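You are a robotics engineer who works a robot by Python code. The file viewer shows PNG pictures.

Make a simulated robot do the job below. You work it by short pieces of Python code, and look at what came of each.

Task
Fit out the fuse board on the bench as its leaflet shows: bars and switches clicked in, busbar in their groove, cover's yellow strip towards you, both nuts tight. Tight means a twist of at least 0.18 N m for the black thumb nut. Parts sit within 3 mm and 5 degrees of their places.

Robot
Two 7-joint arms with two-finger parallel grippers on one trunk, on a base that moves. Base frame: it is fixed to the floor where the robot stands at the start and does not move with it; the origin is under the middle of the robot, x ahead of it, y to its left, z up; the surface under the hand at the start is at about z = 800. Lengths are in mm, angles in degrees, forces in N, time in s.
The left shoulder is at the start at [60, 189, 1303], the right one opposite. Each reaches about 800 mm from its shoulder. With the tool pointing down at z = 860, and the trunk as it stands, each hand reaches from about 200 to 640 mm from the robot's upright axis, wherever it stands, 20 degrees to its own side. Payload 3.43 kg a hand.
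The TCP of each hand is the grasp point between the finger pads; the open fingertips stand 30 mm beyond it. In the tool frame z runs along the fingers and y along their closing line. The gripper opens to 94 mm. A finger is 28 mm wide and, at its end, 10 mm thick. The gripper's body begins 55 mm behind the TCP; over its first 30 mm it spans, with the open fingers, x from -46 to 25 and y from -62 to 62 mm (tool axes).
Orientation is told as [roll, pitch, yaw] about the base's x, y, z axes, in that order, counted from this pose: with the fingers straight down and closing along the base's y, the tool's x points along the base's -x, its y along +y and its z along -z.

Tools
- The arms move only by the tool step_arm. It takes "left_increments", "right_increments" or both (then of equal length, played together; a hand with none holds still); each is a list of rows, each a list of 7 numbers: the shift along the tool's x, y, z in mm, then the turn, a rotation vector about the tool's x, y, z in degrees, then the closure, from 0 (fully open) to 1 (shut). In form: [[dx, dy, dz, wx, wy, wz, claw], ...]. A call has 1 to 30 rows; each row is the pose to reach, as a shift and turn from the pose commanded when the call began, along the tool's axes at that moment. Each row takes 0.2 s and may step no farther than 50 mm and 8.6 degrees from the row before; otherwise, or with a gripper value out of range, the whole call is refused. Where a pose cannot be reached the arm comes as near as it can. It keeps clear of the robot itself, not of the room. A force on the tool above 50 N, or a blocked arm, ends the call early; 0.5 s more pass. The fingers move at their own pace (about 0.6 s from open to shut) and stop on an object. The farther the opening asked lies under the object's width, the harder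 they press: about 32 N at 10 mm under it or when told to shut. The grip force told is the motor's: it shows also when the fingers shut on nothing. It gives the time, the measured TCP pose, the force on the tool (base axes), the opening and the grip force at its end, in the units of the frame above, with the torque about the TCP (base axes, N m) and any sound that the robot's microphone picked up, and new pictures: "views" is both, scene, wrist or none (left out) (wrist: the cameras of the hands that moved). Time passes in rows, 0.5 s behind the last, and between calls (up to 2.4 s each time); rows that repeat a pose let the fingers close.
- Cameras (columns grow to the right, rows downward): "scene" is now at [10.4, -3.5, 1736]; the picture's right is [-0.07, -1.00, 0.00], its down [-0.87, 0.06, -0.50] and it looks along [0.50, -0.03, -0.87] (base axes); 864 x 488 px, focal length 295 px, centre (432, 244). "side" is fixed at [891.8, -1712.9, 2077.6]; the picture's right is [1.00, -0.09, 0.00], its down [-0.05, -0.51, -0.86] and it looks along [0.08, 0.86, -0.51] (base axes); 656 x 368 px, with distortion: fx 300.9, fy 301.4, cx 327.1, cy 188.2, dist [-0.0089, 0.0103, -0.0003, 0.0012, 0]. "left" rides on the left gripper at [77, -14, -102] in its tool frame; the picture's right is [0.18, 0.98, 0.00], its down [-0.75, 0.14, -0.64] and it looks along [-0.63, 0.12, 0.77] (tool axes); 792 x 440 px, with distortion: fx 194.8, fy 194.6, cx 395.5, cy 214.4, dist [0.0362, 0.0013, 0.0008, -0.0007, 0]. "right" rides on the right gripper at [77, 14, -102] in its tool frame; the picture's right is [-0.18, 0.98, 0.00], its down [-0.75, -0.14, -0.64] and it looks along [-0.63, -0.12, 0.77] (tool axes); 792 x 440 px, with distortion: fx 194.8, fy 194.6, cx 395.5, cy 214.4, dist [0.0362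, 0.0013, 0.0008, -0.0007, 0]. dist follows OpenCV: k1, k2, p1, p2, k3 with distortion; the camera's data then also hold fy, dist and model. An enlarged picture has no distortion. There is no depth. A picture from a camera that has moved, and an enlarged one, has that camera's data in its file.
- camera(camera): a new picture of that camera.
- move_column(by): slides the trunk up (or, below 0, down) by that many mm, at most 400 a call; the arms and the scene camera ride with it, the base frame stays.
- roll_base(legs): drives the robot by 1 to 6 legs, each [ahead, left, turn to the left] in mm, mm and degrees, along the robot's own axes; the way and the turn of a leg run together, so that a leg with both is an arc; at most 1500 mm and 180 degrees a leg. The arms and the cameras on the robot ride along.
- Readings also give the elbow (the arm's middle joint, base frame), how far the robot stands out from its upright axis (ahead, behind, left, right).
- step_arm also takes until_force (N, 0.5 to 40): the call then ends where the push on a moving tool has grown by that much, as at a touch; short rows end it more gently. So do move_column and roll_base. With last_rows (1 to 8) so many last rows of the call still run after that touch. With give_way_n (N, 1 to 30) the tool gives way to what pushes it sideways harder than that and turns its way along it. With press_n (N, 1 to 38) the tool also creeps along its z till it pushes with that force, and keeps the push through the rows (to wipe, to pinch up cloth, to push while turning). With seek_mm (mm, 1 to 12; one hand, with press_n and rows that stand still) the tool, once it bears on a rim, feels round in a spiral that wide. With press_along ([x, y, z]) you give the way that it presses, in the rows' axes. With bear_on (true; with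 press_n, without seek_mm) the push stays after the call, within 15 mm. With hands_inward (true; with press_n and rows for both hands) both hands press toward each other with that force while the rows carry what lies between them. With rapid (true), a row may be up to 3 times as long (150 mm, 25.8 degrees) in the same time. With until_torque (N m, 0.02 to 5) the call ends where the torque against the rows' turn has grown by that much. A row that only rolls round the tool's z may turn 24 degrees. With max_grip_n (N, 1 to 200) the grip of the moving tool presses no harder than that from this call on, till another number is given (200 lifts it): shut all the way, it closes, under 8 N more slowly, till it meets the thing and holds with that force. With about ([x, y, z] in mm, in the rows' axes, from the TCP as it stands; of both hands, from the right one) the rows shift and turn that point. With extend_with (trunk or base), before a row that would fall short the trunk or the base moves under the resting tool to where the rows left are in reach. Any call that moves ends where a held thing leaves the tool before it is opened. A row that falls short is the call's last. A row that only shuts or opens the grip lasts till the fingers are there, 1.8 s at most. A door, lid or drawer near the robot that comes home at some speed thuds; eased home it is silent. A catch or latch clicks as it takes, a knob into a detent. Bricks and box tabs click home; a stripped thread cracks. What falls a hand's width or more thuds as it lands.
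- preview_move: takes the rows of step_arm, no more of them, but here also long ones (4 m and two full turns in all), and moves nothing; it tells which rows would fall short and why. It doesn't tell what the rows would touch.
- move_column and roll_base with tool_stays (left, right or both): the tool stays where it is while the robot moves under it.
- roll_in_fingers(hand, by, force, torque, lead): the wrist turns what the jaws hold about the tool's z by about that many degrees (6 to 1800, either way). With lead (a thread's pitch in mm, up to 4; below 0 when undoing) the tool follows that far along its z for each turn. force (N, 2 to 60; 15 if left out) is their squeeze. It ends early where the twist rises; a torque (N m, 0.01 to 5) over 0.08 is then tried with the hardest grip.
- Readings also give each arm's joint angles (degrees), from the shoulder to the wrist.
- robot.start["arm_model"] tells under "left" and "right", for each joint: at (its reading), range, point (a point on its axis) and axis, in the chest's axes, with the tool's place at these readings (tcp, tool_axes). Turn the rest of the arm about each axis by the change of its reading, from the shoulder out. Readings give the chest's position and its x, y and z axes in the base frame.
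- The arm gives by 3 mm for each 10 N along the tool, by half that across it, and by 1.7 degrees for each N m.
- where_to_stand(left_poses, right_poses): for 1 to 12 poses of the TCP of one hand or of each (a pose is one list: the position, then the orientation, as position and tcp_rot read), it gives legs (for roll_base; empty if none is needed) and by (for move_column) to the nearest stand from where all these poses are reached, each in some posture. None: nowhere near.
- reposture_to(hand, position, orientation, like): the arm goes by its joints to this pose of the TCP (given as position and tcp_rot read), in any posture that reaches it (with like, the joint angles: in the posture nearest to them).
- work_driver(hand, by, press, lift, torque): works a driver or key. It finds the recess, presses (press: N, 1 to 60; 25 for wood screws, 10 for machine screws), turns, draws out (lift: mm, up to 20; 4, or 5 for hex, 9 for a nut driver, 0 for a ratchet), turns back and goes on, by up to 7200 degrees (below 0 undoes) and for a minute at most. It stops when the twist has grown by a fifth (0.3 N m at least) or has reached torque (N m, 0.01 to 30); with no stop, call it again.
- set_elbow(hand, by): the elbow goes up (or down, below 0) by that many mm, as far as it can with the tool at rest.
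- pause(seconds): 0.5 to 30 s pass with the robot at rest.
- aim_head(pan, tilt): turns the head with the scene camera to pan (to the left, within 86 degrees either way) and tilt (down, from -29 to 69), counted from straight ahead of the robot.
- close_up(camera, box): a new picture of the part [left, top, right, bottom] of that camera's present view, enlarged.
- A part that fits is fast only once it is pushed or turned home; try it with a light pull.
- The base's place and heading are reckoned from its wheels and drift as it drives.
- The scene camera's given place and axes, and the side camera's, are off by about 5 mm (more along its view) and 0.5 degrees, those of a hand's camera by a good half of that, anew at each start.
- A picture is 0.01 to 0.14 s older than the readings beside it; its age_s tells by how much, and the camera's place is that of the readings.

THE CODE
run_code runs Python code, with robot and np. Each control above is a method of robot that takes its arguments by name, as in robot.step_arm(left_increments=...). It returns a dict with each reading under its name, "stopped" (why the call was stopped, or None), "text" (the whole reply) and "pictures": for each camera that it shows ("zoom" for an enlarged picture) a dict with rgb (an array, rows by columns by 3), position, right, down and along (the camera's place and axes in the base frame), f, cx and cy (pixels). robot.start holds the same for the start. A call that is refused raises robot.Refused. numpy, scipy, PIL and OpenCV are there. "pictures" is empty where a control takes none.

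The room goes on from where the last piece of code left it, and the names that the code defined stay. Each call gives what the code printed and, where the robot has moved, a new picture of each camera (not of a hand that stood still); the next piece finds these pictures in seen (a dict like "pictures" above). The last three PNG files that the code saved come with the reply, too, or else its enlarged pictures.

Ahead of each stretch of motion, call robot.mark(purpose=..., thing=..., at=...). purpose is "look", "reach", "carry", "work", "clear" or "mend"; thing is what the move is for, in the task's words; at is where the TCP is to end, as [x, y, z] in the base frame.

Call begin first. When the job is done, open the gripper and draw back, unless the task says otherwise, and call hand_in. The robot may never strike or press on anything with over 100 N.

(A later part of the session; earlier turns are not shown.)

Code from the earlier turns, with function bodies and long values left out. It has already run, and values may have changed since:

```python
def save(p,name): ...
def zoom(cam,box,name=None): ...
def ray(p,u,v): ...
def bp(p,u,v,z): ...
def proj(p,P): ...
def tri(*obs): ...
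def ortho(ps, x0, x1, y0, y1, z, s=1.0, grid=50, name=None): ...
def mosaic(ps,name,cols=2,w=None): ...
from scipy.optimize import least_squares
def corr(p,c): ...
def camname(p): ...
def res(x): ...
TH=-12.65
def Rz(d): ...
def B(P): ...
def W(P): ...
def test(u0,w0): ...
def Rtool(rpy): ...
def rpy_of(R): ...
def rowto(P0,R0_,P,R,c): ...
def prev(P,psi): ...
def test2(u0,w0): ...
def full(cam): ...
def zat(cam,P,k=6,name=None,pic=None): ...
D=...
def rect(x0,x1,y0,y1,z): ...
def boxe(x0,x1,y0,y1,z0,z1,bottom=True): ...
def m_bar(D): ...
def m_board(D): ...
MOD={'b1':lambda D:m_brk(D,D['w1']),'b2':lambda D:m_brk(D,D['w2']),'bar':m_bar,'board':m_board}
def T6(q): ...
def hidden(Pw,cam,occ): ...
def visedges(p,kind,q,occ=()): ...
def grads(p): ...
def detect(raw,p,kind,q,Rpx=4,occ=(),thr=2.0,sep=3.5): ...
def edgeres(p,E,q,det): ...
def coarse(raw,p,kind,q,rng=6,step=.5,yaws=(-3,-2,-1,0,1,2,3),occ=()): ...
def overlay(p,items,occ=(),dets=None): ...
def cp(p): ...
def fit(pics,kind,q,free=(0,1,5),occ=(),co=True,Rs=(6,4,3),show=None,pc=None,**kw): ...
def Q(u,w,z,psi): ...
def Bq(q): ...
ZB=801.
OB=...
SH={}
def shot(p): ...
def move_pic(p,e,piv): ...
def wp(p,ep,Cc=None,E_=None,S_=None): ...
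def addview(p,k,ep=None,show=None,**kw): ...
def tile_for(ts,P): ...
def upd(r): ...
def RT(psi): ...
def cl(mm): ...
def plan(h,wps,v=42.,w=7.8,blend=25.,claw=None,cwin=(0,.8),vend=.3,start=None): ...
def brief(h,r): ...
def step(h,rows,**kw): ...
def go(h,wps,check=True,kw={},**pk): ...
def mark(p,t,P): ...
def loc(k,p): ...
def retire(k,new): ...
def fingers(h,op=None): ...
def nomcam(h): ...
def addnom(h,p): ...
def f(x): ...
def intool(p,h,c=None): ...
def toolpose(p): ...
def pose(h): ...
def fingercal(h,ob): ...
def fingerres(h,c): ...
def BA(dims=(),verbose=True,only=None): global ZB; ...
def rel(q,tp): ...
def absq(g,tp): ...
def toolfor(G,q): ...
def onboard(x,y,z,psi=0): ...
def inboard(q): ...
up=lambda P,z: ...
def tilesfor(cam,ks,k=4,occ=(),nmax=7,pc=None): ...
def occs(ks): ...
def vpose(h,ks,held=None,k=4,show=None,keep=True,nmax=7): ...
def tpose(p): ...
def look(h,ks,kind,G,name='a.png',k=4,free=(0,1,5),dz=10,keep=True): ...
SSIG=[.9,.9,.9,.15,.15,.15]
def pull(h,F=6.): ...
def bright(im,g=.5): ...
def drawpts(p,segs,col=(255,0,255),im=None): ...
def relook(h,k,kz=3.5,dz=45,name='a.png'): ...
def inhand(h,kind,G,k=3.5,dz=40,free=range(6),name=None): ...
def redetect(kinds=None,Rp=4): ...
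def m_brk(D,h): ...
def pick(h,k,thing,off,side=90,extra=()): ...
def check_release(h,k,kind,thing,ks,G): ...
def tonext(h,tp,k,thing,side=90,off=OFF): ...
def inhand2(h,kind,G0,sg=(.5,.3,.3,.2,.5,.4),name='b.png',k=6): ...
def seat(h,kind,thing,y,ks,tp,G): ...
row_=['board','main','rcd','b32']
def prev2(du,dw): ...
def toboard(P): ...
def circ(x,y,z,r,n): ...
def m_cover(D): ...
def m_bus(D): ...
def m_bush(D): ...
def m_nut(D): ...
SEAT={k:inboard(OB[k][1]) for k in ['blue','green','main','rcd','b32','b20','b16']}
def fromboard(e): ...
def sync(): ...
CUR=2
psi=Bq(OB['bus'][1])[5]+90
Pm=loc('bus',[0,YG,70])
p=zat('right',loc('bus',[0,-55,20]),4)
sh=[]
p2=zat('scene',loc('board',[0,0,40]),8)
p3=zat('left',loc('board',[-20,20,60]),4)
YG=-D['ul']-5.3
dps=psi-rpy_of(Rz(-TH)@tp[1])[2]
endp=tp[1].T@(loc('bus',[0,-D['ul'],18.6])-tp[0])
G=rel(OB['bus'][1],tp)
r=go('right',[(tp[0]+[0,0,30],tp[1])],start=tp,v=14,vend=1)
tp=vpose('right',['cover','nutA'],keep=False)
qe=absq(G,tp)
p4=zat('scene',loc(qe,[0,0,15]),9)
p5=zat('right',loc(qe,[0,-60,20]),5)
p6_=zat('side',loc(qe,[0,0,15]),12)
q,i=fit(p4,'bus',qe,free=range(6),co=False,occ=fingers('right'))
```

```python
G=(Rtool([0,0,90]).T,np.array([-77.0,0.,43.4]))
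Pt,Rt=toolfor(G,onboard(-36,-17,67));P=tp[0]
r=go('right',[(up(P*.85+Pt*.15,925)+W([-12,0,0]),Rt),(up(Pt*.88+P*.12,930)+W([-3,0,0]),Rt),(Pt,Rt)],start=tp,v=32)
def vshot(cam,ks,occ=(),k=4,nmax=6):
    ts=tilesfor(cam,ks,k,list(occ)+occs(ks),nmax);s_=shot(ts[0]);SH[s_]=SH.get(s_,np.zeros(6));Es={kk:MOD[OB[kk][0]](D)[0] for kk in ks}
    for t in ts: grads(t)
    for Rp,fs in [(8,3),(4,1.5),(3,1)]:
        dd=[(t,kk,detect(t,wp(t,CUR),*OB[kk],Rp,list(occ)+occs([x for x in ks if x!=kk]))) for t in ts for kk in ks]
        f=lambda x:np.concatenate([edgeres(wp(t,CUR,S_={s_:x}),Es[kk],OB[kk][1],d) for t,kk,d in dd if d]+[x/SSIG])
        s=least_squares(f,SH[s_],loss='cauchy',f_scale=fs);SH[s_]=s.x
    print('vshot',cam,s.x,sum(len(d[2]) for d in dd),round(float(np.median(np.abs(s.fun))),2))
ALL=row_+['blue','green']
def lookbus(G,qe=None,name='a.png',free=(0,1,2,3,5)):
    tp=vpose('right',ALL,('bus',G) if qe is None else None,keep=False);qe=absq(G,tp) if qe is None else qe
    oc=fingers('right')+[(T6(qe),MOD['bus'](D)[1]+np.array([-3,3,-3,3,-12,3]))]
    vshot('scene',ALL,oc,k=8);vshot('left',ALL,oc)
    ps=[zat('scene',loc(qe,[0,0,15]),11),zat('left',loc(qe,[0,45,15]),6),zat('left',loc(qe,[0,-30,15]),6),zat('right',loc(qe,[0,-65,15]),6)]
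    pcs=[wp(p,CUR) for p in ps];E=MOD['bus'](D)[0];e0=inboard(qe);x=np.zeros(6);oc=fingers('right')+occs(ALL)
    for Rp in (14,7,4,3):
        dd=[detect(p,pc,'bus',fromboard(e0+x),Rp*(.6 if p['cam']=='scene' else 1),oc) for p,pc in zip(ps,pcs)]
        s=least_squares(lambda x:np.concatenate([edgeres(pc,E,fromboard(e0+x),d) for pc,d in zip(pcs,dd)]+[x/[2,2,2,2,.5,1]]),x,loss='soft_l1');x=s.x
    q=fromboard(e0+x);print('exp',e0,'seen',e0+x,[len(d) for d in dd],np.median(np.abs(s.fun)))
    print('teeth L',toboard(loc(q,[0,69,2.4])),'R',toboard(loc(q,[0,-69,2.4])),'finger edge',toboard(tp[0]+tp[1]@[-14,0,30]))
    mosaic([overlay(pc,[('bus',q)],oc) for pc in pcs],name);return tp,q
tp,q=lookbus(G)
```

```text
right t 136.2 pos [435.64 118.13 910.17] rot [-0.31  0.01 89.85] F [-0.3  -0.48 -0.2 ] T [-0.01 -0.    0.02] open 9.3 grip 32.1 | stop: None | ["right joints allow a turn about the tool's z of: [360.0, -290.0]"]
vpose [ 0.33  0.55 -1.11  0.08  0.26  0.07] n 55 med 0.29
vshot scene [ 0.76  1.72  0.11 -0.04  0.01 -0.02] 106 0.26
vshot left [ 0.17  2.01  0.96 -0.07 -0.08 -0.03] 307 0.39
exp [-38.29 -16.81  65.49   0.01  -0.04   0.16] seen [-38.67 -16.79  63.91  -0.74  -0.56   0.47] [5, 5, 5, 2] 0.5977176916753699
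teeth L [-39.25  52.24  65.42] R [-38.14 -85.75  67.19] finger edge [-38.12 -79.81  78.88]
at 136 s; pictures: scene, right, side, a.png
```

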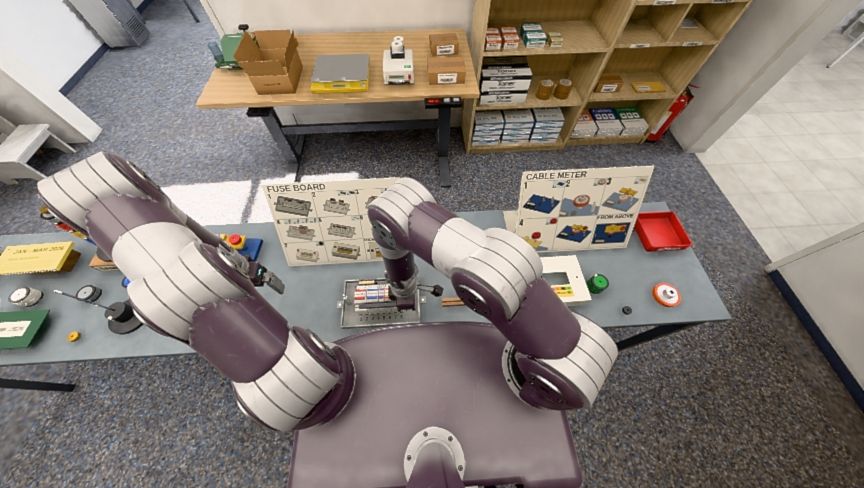

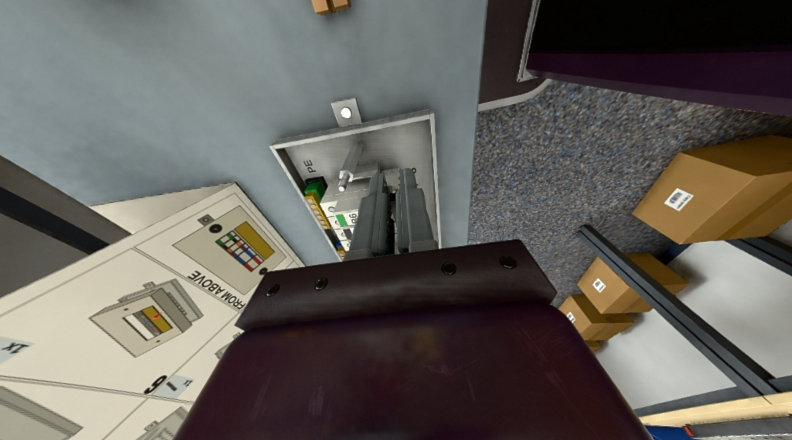

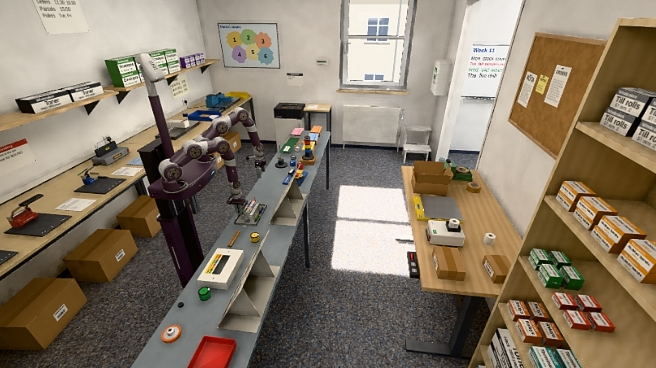

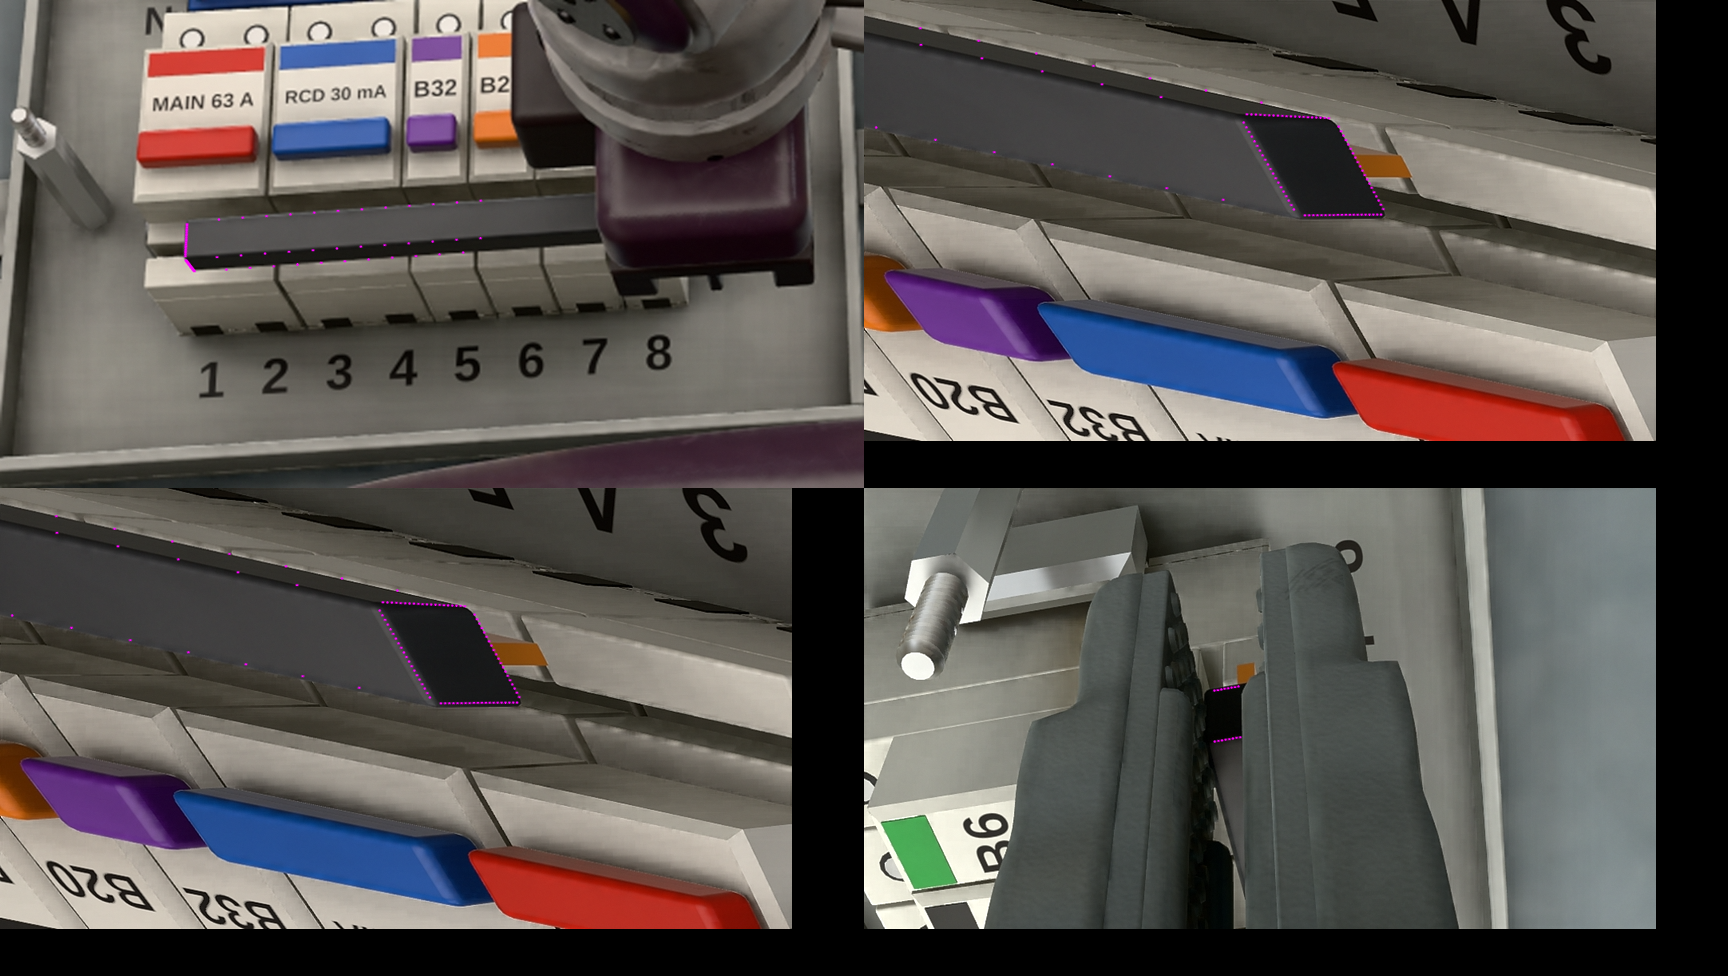

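```python
pl=wp(zat('left',loc(absq(G,tp),[0,45,15]),6),CUR);pr_=wp(zat('right',loc(absq(G,tp),[0,-65,15]),6),CUR)
print(toboard(bp(pl,542,167,ZB+65.4)),toboard(bp(pr_,382,176,ZB+67.2)))
e=inboard(q);e[0]-=0.12;e[4]=-0.1;G=rel(fromboard(e),tp)
XG=-30.45
r=go('right',[toolfor(G,onboard(XG,-13,59)),toolfor(G,onboard(XG,-12.3,53.8))],start=tp,v=5,blend=2,vend=.6)
tp,q=lookbus(G)
```

```text
[-38.5   50.31  65.4 ] [-37.97 -84.75  67.2 ]
right t 137.5 pos [442.99 121.59 898.79] rot [ 0.02 -0.66 89.27] F [-0.14  0.17 -0.5 ] T [ 0.01  0.01 -0.03] open 9.3 grip 32.1 | stop: None | ["right joints allow a turn about the tool's z of: [360.0, -120.0]"]
vpose [ 1.15 -0.05 -1.64  0.06  0.11  0.02] n 50 med 0.36
vshot scene [ 0.37  2.4  -0.12 -0.07 -0.02 -0.05] 97 0.28
vshot left [ 0.32  1.88  0.83 -0.07 -0.08 -0.02] 287 0.34
exp [-29.47 -13.15  52.97  -0.05   0.07  -0.17] seen [-29.2  -13.59  52.84  -0.38  -0.21  -0.37] [3, 7, 7, 2] 0.7069660338482322
teeth L [-28.77  55.43  54.78] R [-29.65 -82.57  55.69] finger edge [-29.44 -76.36  67.2 ]
at 138 s; pictures: scene, right, side, a.png
```

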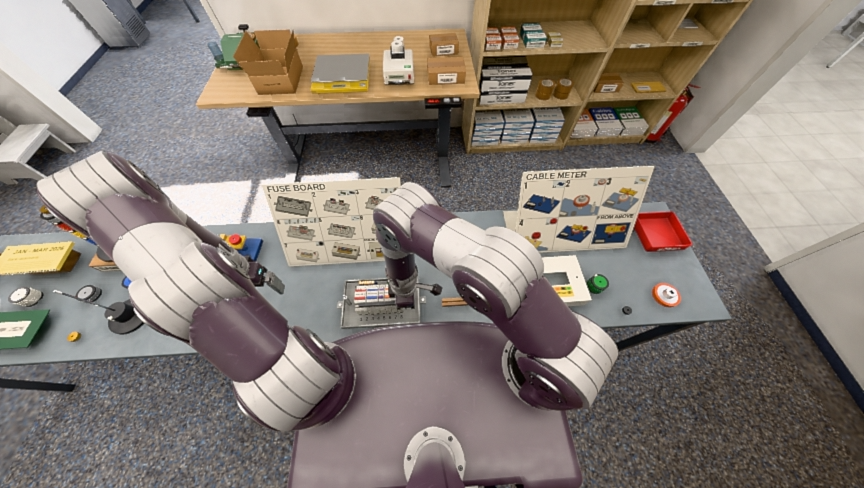

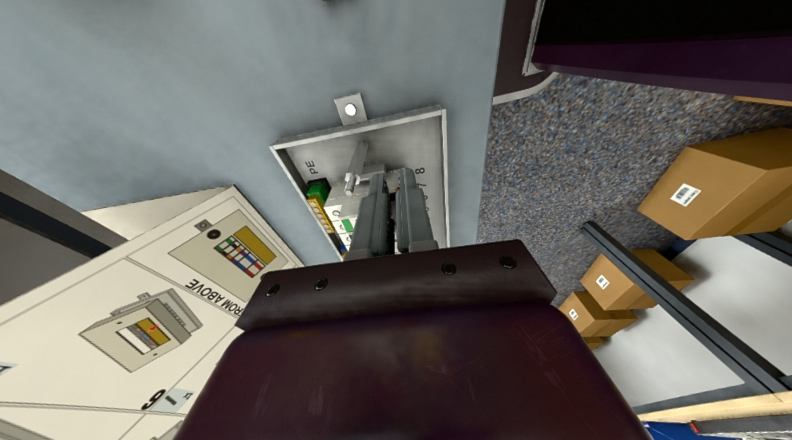

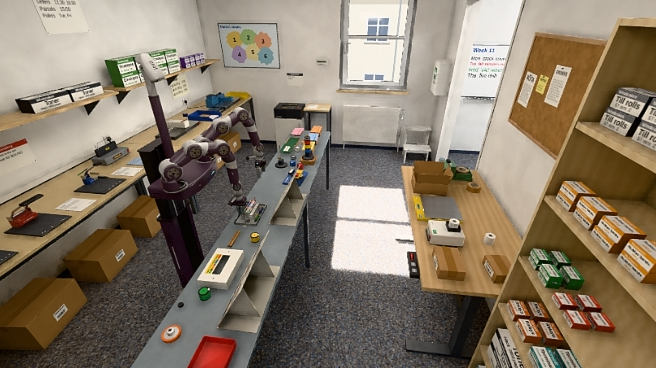

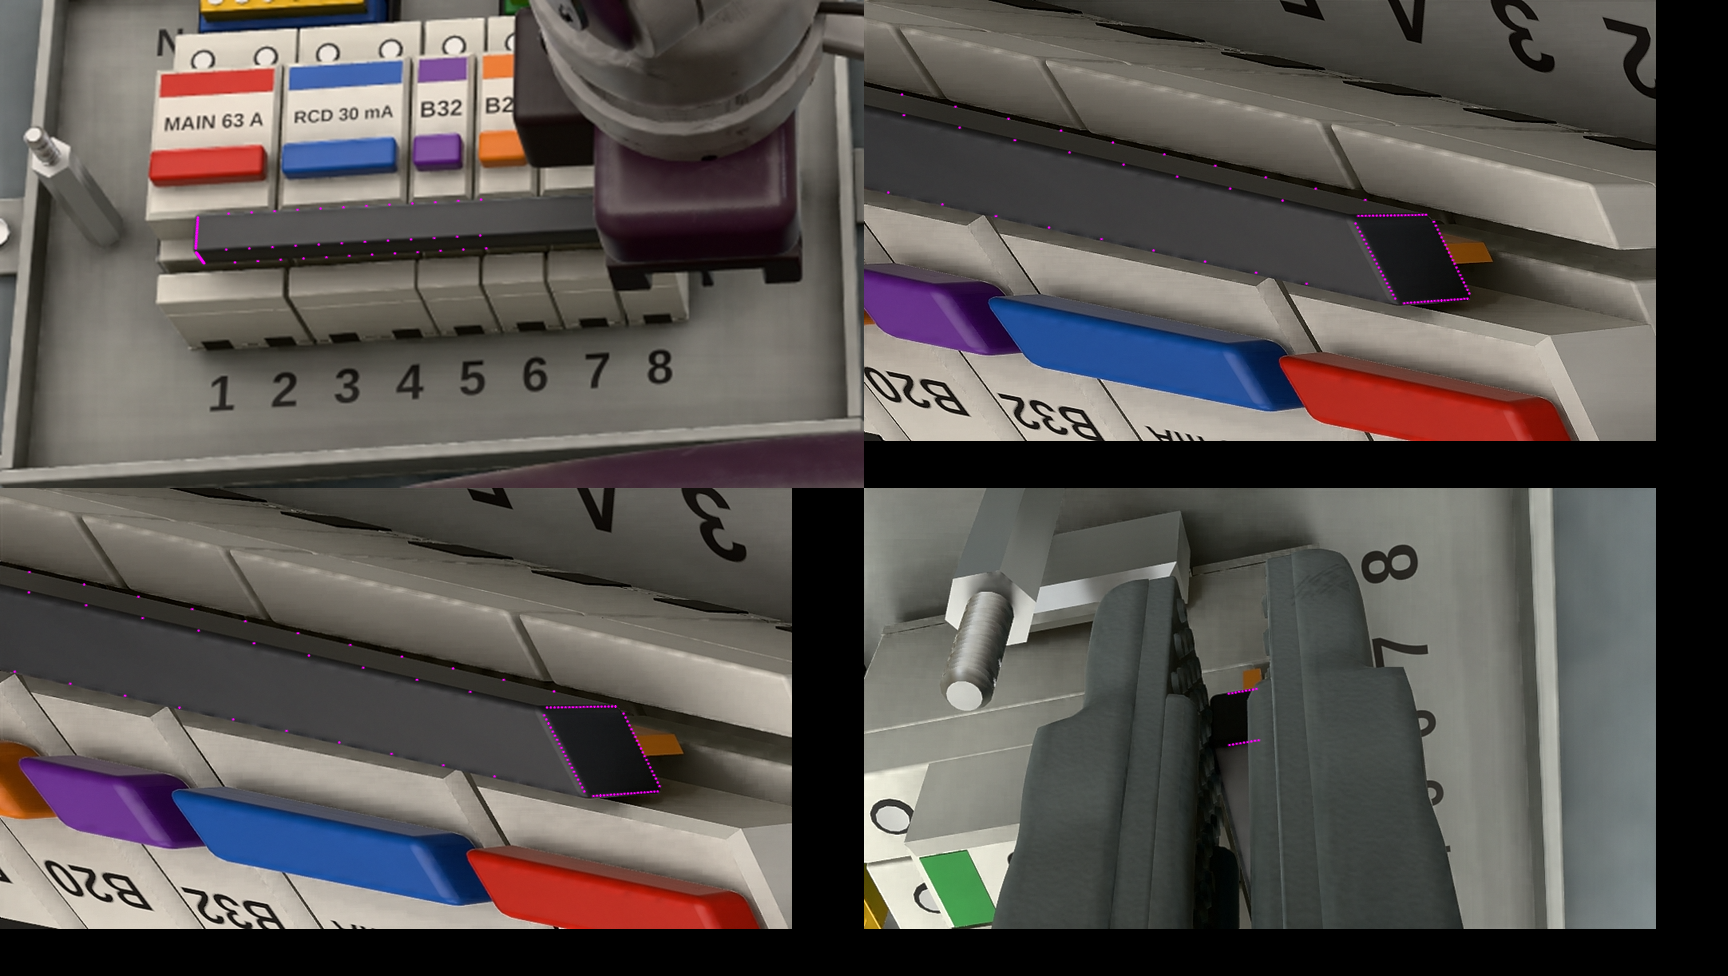

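```python
pl=wp(zat('left',loc(absq(G,tp),[0,45,15]),6),CUR);print(toboard(bp(pl,1489-864,252,ZB+54.8)),toboard(bp(pl,1489-864,252,ZB+56.5)))
e=inboard(q);e[4]=0;G=rel(fromboard(e),tp)
r=go('right',[toolfor(G,onboard(XG-.1,-12.6,52.6)),toolfor(G,onboard(XG-.1,-12.4,47))],start=tp,v=1.8,blend=.5,vend=1,kw=dict(until_force=3))
tp,q=lookbus(G)
```

```text
[-28.13  53.91  54.8 ] [-28.52  55.56  56.5 ]
right t 138.8 pos [443.6  121.6  891.53] rot [ 0.05 -0.99 89.81] F [ 0.26 -0.25 -0.2 ] T [-0.04  0.    0.01] open 9.3 grip 31.9 | stop: None | ["right joints allow a turn about the tool's z of: [360.0, -120.0]"]
vpose [ 0.52  1.47 -0.16  0.13  0.08  0.01] n 47 med 0.3
vshot scene [ 0.49  1.74 -0.17 -0.03 -0.02 -0.03] 98 0.26
vshot left [ 0.26  1.76  0.8  -0.08 -0.1  -0.03] 285 0.36
exp [-30.23 -11.8   47.73   0.03   0.02   0.16] seen [-30.21 -11.36  47.77   0.34  -0.13   0.25] [5, 7, 7, 2] 0.8129399246502798
teeth L [-30.52  57.63  50.59] R [-29.92 -80.37  49.76] finger edge [-29.89 -74.67  61.65]
at 139 s; pictures: scene, right, side, a.png
```

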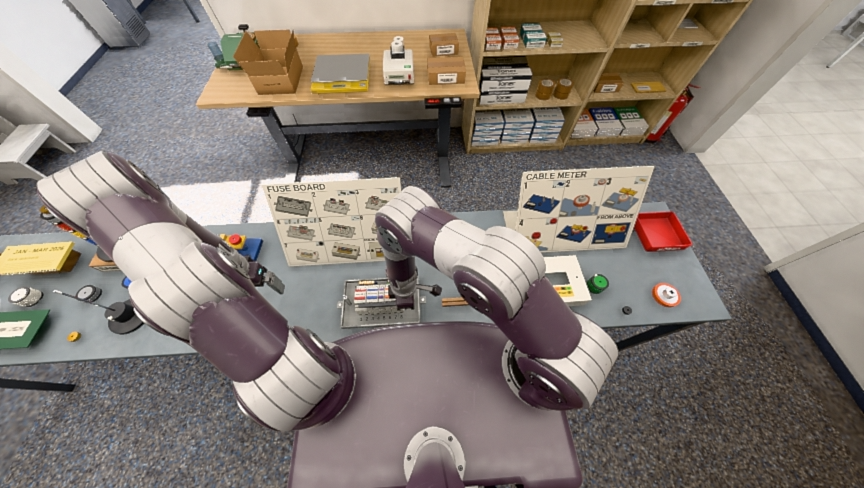

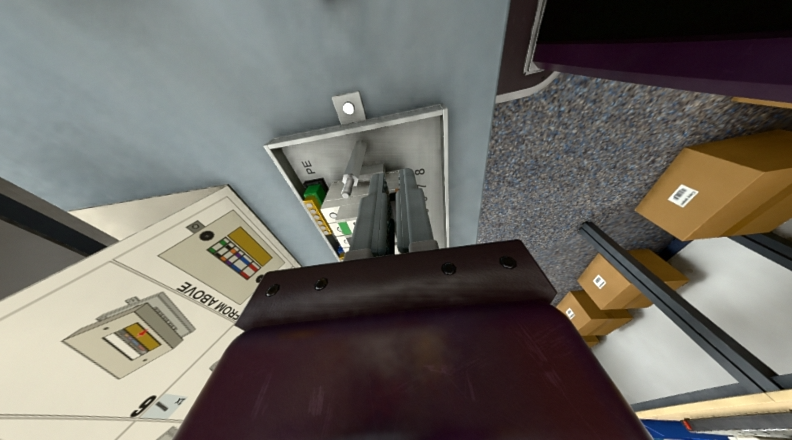

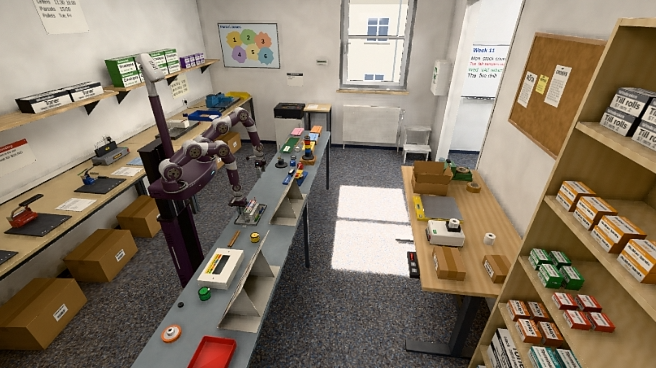

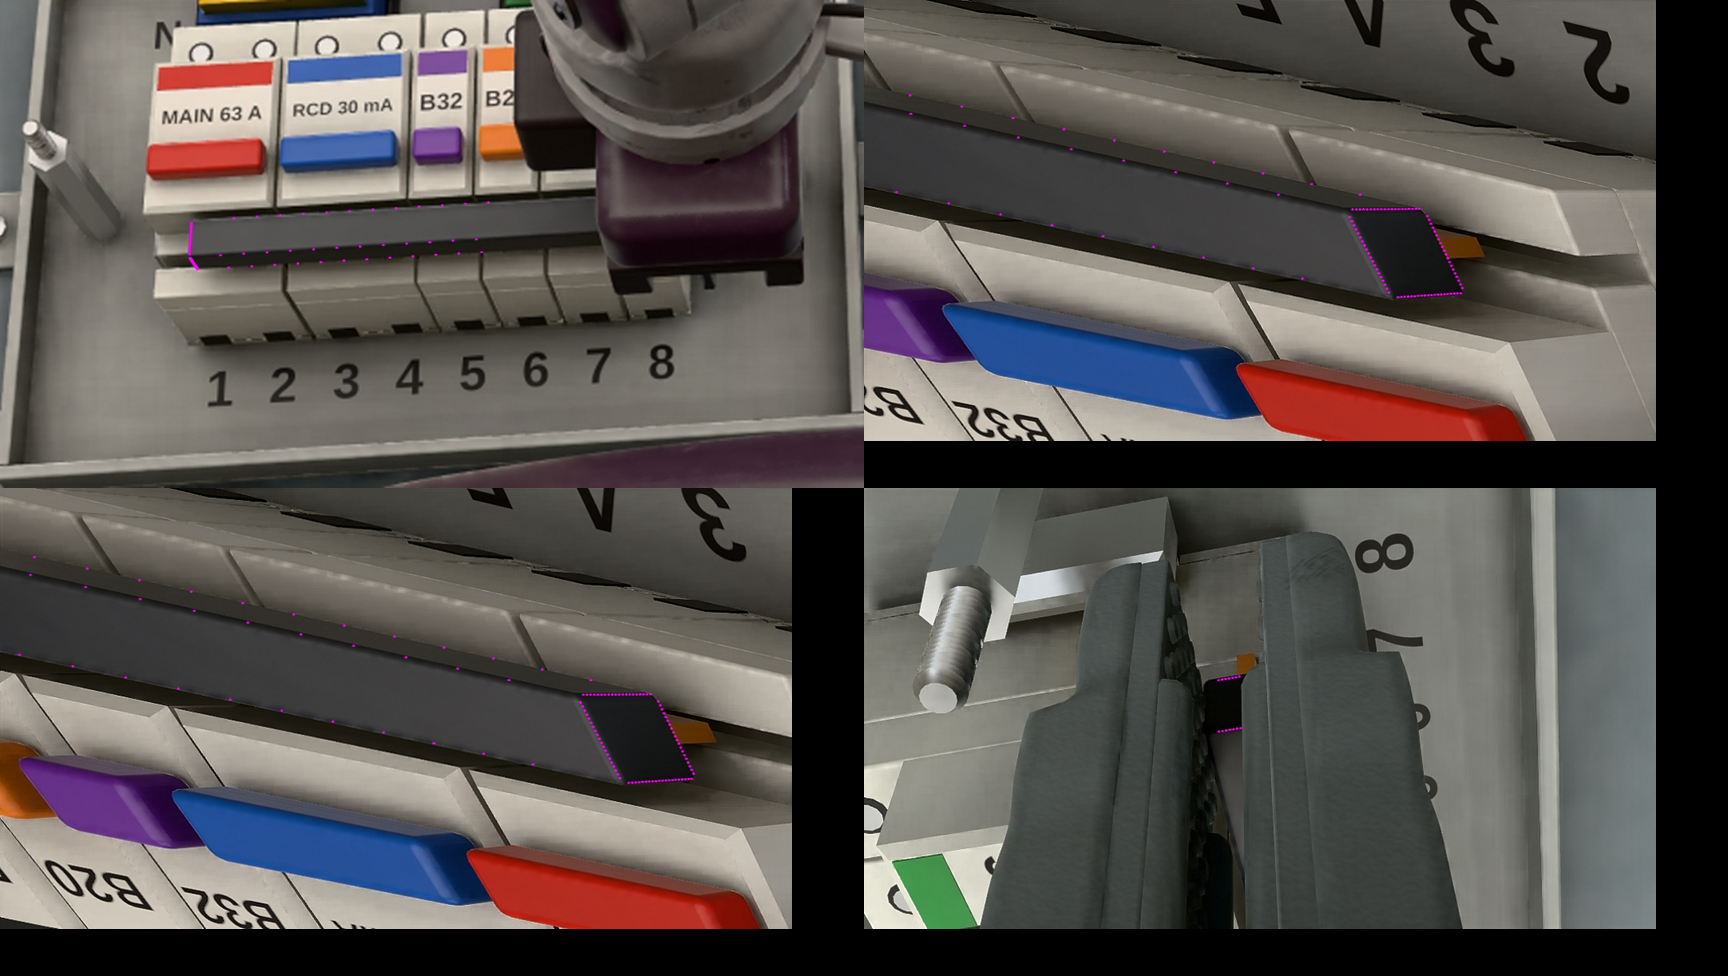

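```python
e=inboard(q);e[4]=0;e[3]=0.2;G=rel(fromboard(e),tp)
r=go('right',[toolfor(G,onboard(XG,-11.8,40.8))],start=tp,v=2.2,vend=1,kw=dict(until_force=2.5))
tp,q=lookbus(G)
```

```text
right t 140.3 pos [442.65 120.71 887.48] rot [ 0.13 -0.82 89.81] F [ 1.45 -0.08 -0.1 ] T [-0.06 -0.01 -0.04] open 9.3 grip 31.1 | stop: stopped in row 4 (right hand): the force on the tool changed by as much as was asked; the commanded pose now lies on the row's line, as far along as the tool got | ["right joints allow a turn about the tool's z of: [360.0, -120.0]", "stopped in row 4 (right hand): the force on the tool changed by as much as was asked; the commanded pose now lies on the row's line, as far along as the tool got"]
vpose [ 0.75  2.   -1.65  0.1   0.06  0.02] n 48 med 0.32
vshot scene [ 1.68  1.27 -0.01 -0.01  0.05 -0.01] 110 0.29
vshot left [ 0.37  1.88  0.93 -0.06 -0.08 -0.03] 356 0.38
exp [-31.08 -11.87  41.94   0.01   0.06   0.26] seen [-30.97 -11.83  41.95   0.22  -0.7    0.17] [3, 7, 7, 2] 0.5552863290121195
teeth L [-31.22  57.16  44.62] R [-30.79 -80.84  44.08] finger edge [-30.73 -75.13  56.02]
at 140 s; pictures: scene, right, side, a.png
```

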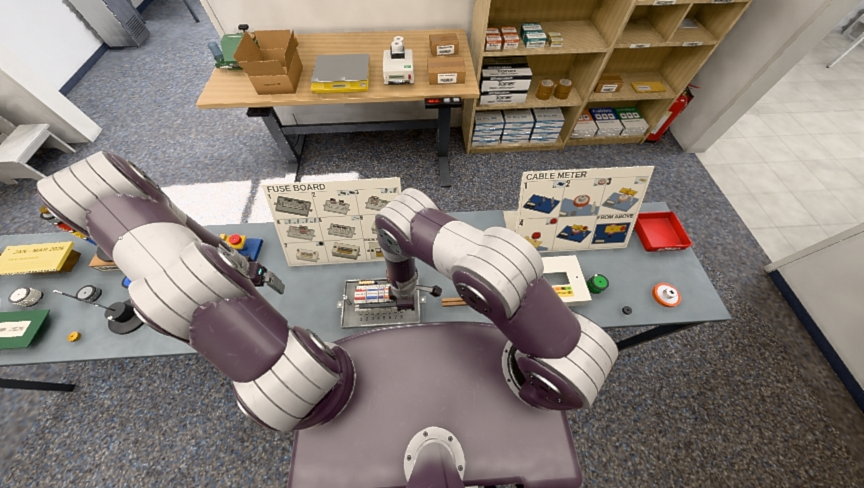

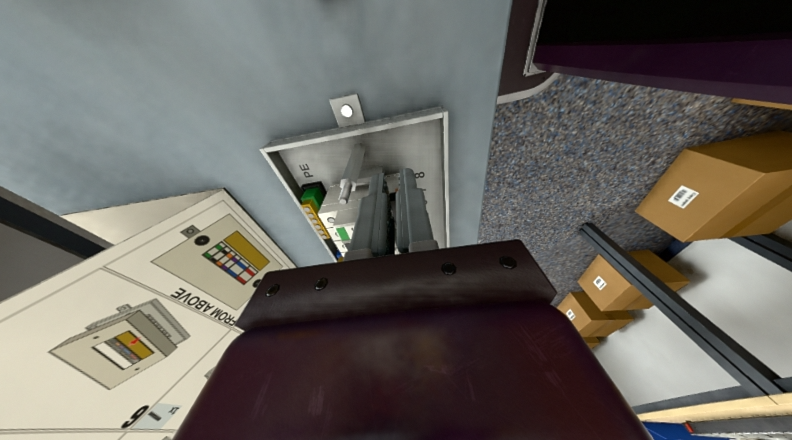

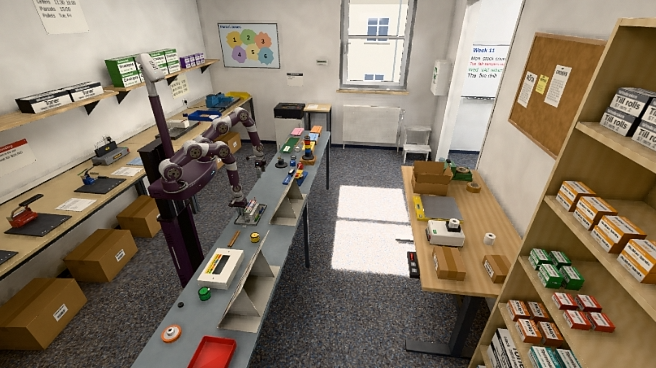

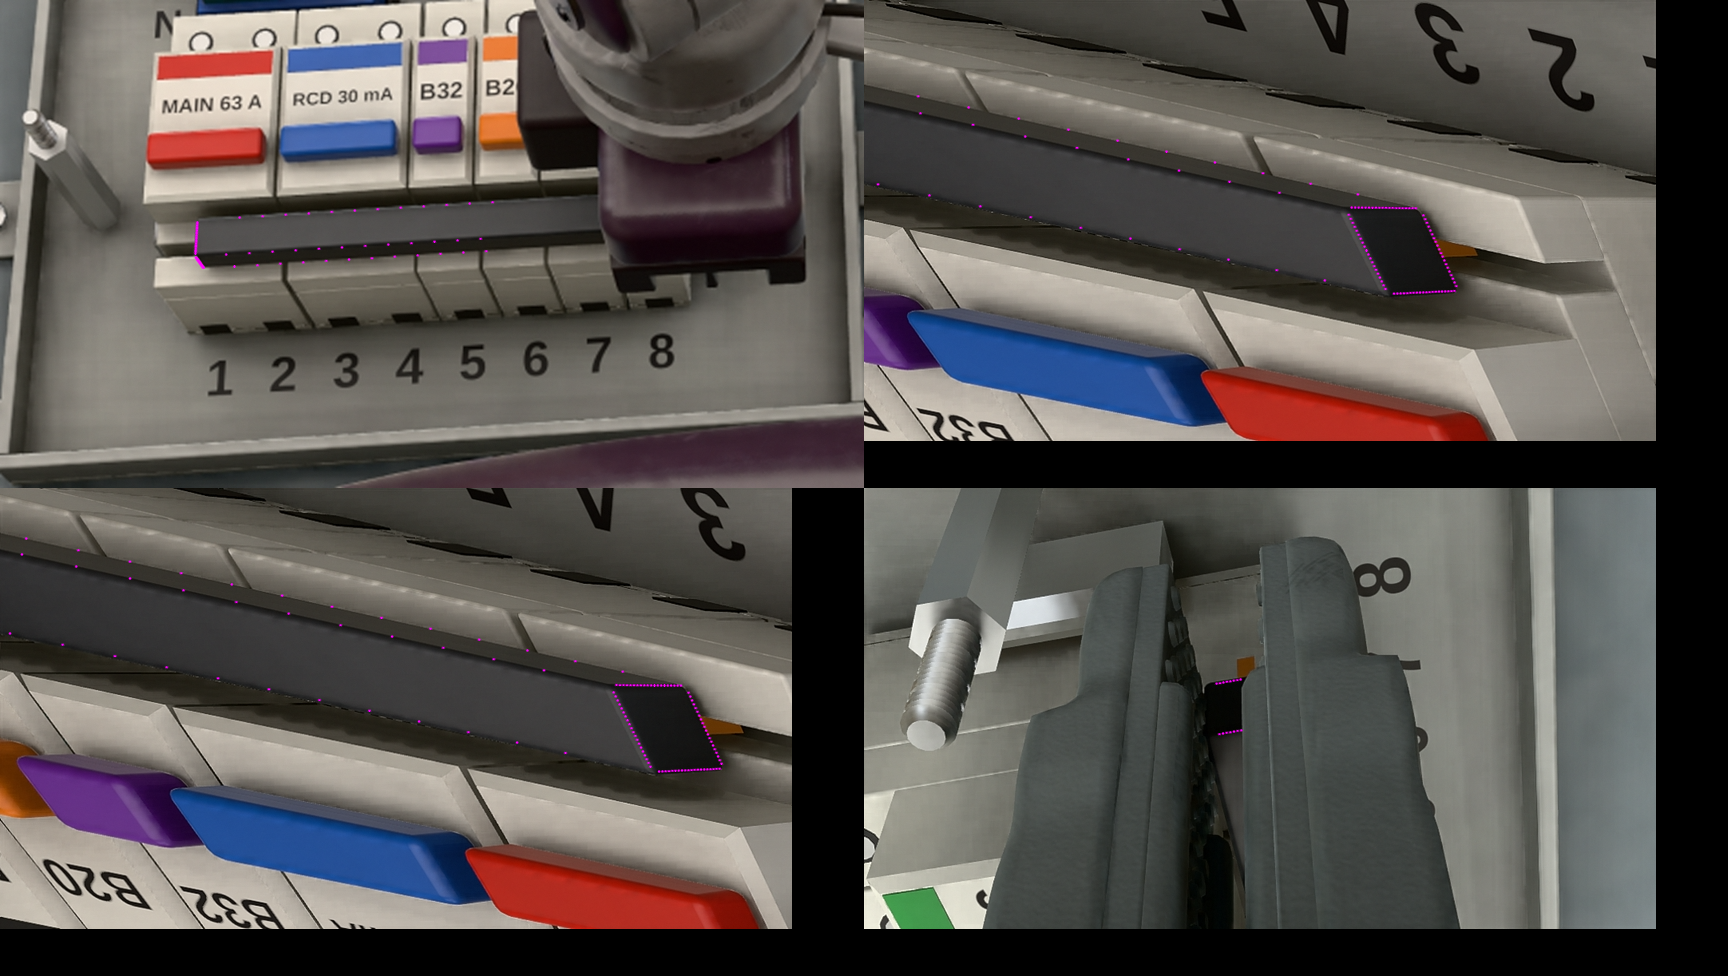

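```python
mark('clear','busbar',loc('board',[-36,-103,88]))
r=step('right',[[0,-0.7,0.3,0,0,0.15,1.0],[0,-0.7,0.3,0,0,0.15,cl(16)]])
tp=vpose('right',ALL,keep=False)
Rb=RT(Bq(OB['board'][1])[5]+90)
r=go('right',[(loc('board',[-30.6,-101.5,87.5]),Rb),(loc('board',[-36,-103,88]),Rb)],start=tp,v=9,blend=1.5,vend=.6)
r=step('right',[[0,0,0,0,0,0,1.0]])
tp,q=lookbus(G,qe=onboard(-30.5,-11.8,41.5))
```

```text
right t 141.1 pos [443.91 122.59 885.38] rot [-0.03 -0.79 89.21] F [ 0.65 -0.16 -0.7 ] T [-0.01 -0.02 -0.02] open 16.1 grip 0.0 | stop: None | ["right joints allow a turn about the tool's z of: [360.0, -120.0]"]
vpose [0.97 0.53 0.26 0.11 0.28 0.09] n 49 med 0.44
right t 142.2 pos [436.33 108.56 888.65] rot [-0.19 -0.22 89.78] F [-0.18 -0.55  0.2 ] T [-0.06  0.01  0.  ] open 16.1 grip 0.0 | stop: None | ["right joints allow a turn about the tool's z of: [360.0, -290.0]"]
right t 142.8 pos [436.41 108.83 888.97] rot [-0.13 -0.17 89.8 ] F [0.39 0.09 0.2 ] T [-0.01 -0.02  0.01] open 0.3 grip 25.1 | stop: None | ["right joints allow a turn about the tool's z of: [360.0, -290.0]"]
vpose [ 1.19  0.37 -0.5   0.07  0.05  0.03] n 46 med 0.39
vshot scene [ 0.55  1.03 -0.22 -0.01 -0.02  0.  ] 65 0.35
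vshot left [ 0.38  1.87  0.87 -0.07 -0.06 -0.03] 374 0.37
exp [-30.5 -11.8  41.5   0.    0.    0. ] seen [-30.82 -12.05  41.89  -0.86  -0.8   -0.1 ] [3, 7, 7, 0] 0.5133821601684451
teeth L [-30.72  56.98  43.26] R [-31.   -81.01  45.32] finger edge [-35.97 -88.91  58.46]
at 143 s; pictures: scene, right, side, a.png
```

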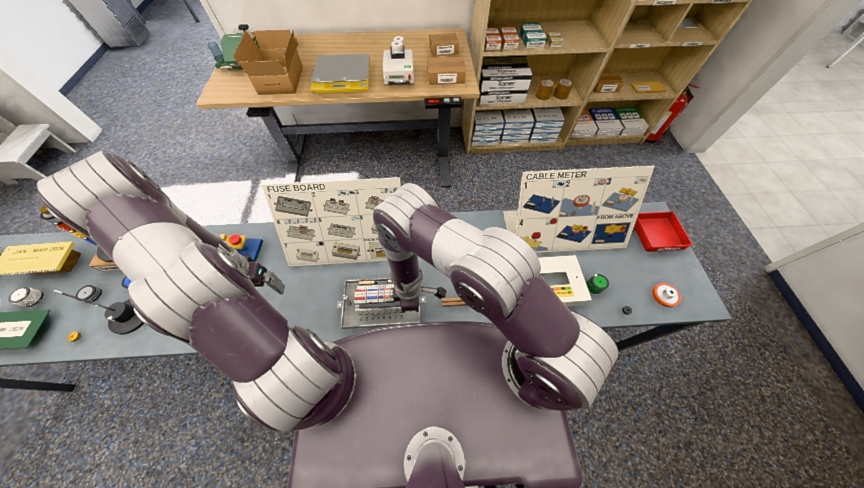

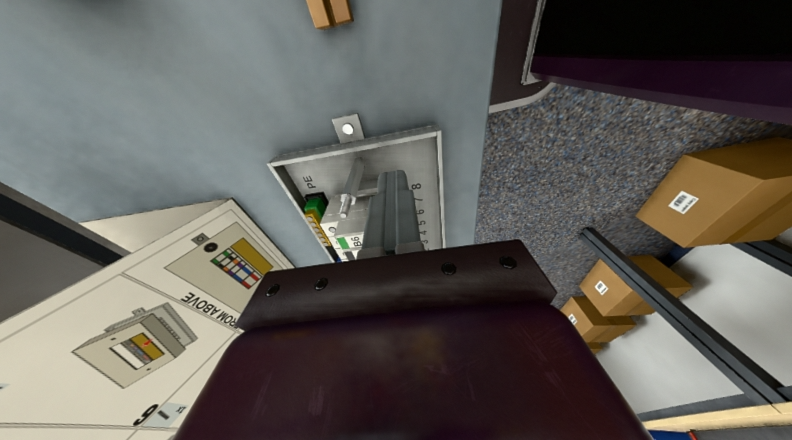

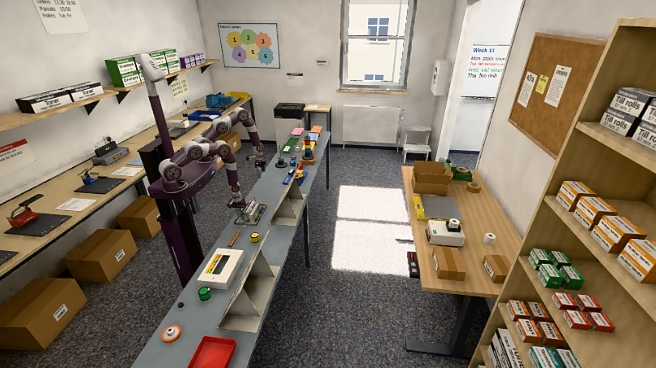

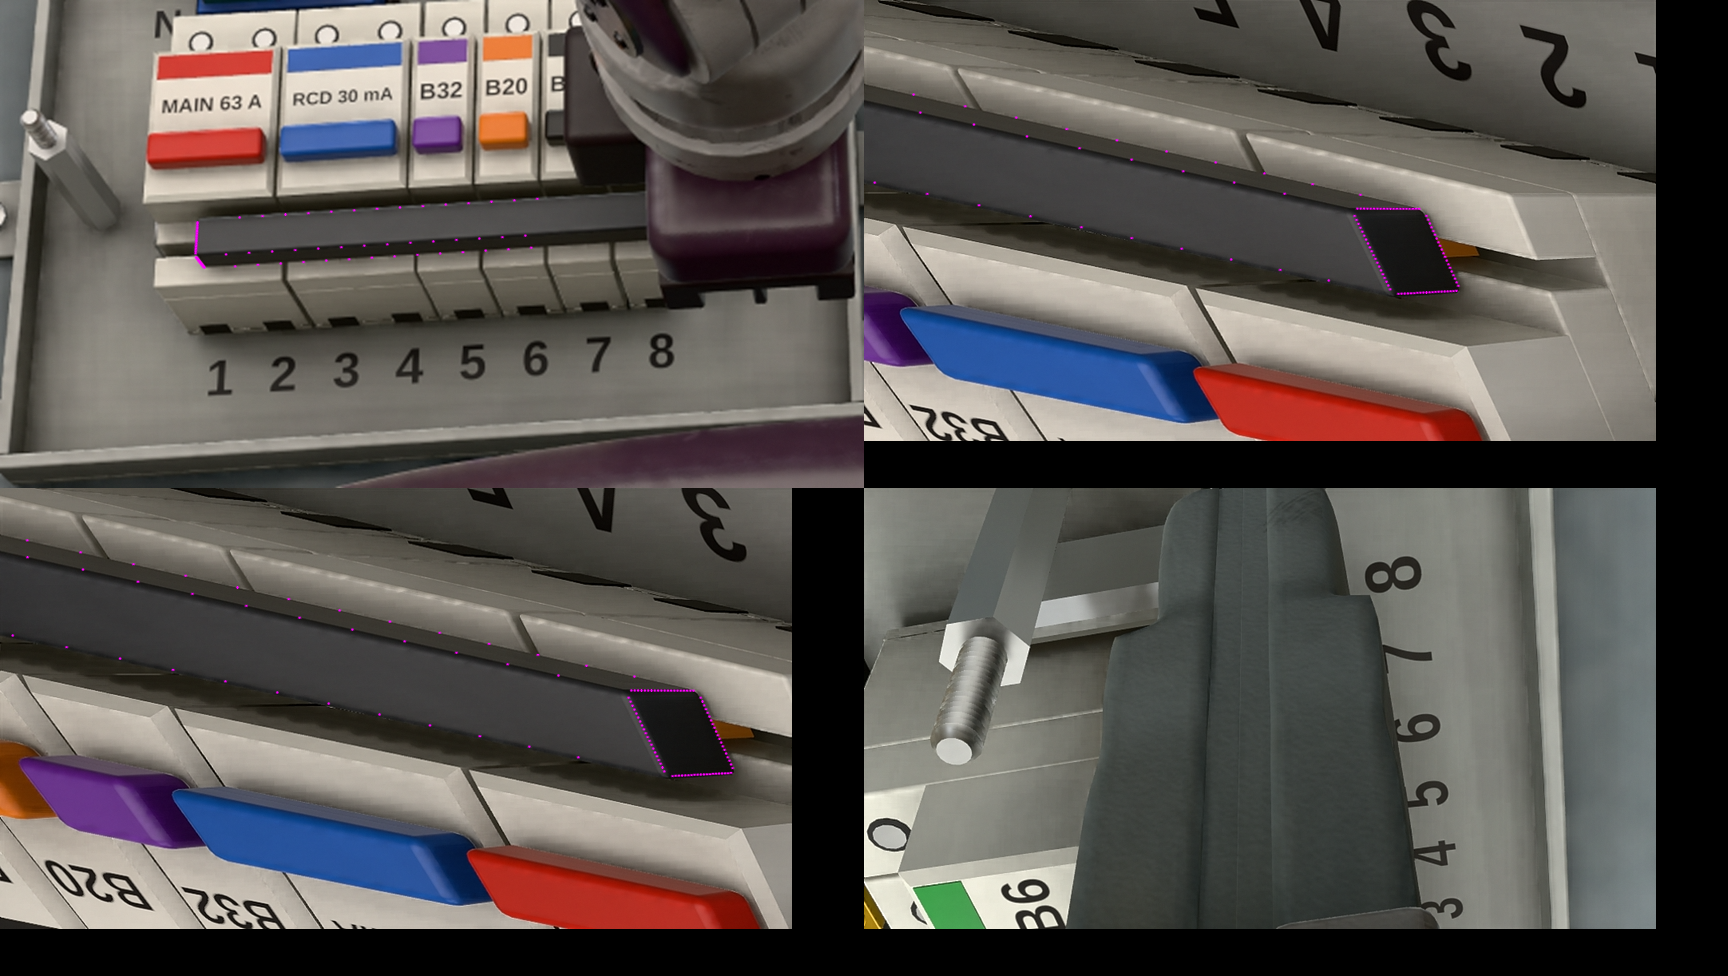

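```python
mark('work','busbar',loc('board',[-36.2,-85.9,89]))
r=go('right',[(loc('board',[-36.2,-85.9,89]),Rb)],start=tp,v=3.5,vend=.8,kw=dict(until_force=4))
tp=vpose('right',ALL,keep=False);yb=toboard(tp[0])[1]+14+D['ul']
tp,q=lookbus(G,qe=onboard(-30.5,yb,41.5))
```

```text
right t 144.6 pos [437.97 124.51 888.9 ] rot [-0.04  0.31 89.72] F [-0.09 -0.53 -0.5 ] T [-0.03  0.    0.04] open 0.3 grip 24.9 | stop: None | ["right joints allow a turn about the tool's z of: [210.0, -290.0]"]
vpose [-0.12  1.29 -0.51  0.13  0.18  0.1 ] n 50 med 0.33
vpose [-0.02  1.32 -0.51  0.12  0.2   0.11] n 61 med 0.29
vshot scene [ 0.98  0.68  0.    0.03  0.01 -0.03] 77 0.27
vshot left [ 0.4   2.03  0.95 -0.08 -0.07 -0.04] 371 0.4
exp [-30.5   -0.89  41.5    0.     0.     0.  ] seen [-30.43  -0.34  41.94  -0.86  -0.56  -0.31] [4, 7, 6, 0] 0.6167907484834749
teeth L [-30.06  68.68  43.31] R [-30.84 -69.3   45.38] finger edge [-36.38 -72.77  58.24]
at 145 s; pictures: scene, right, side, a.png
```

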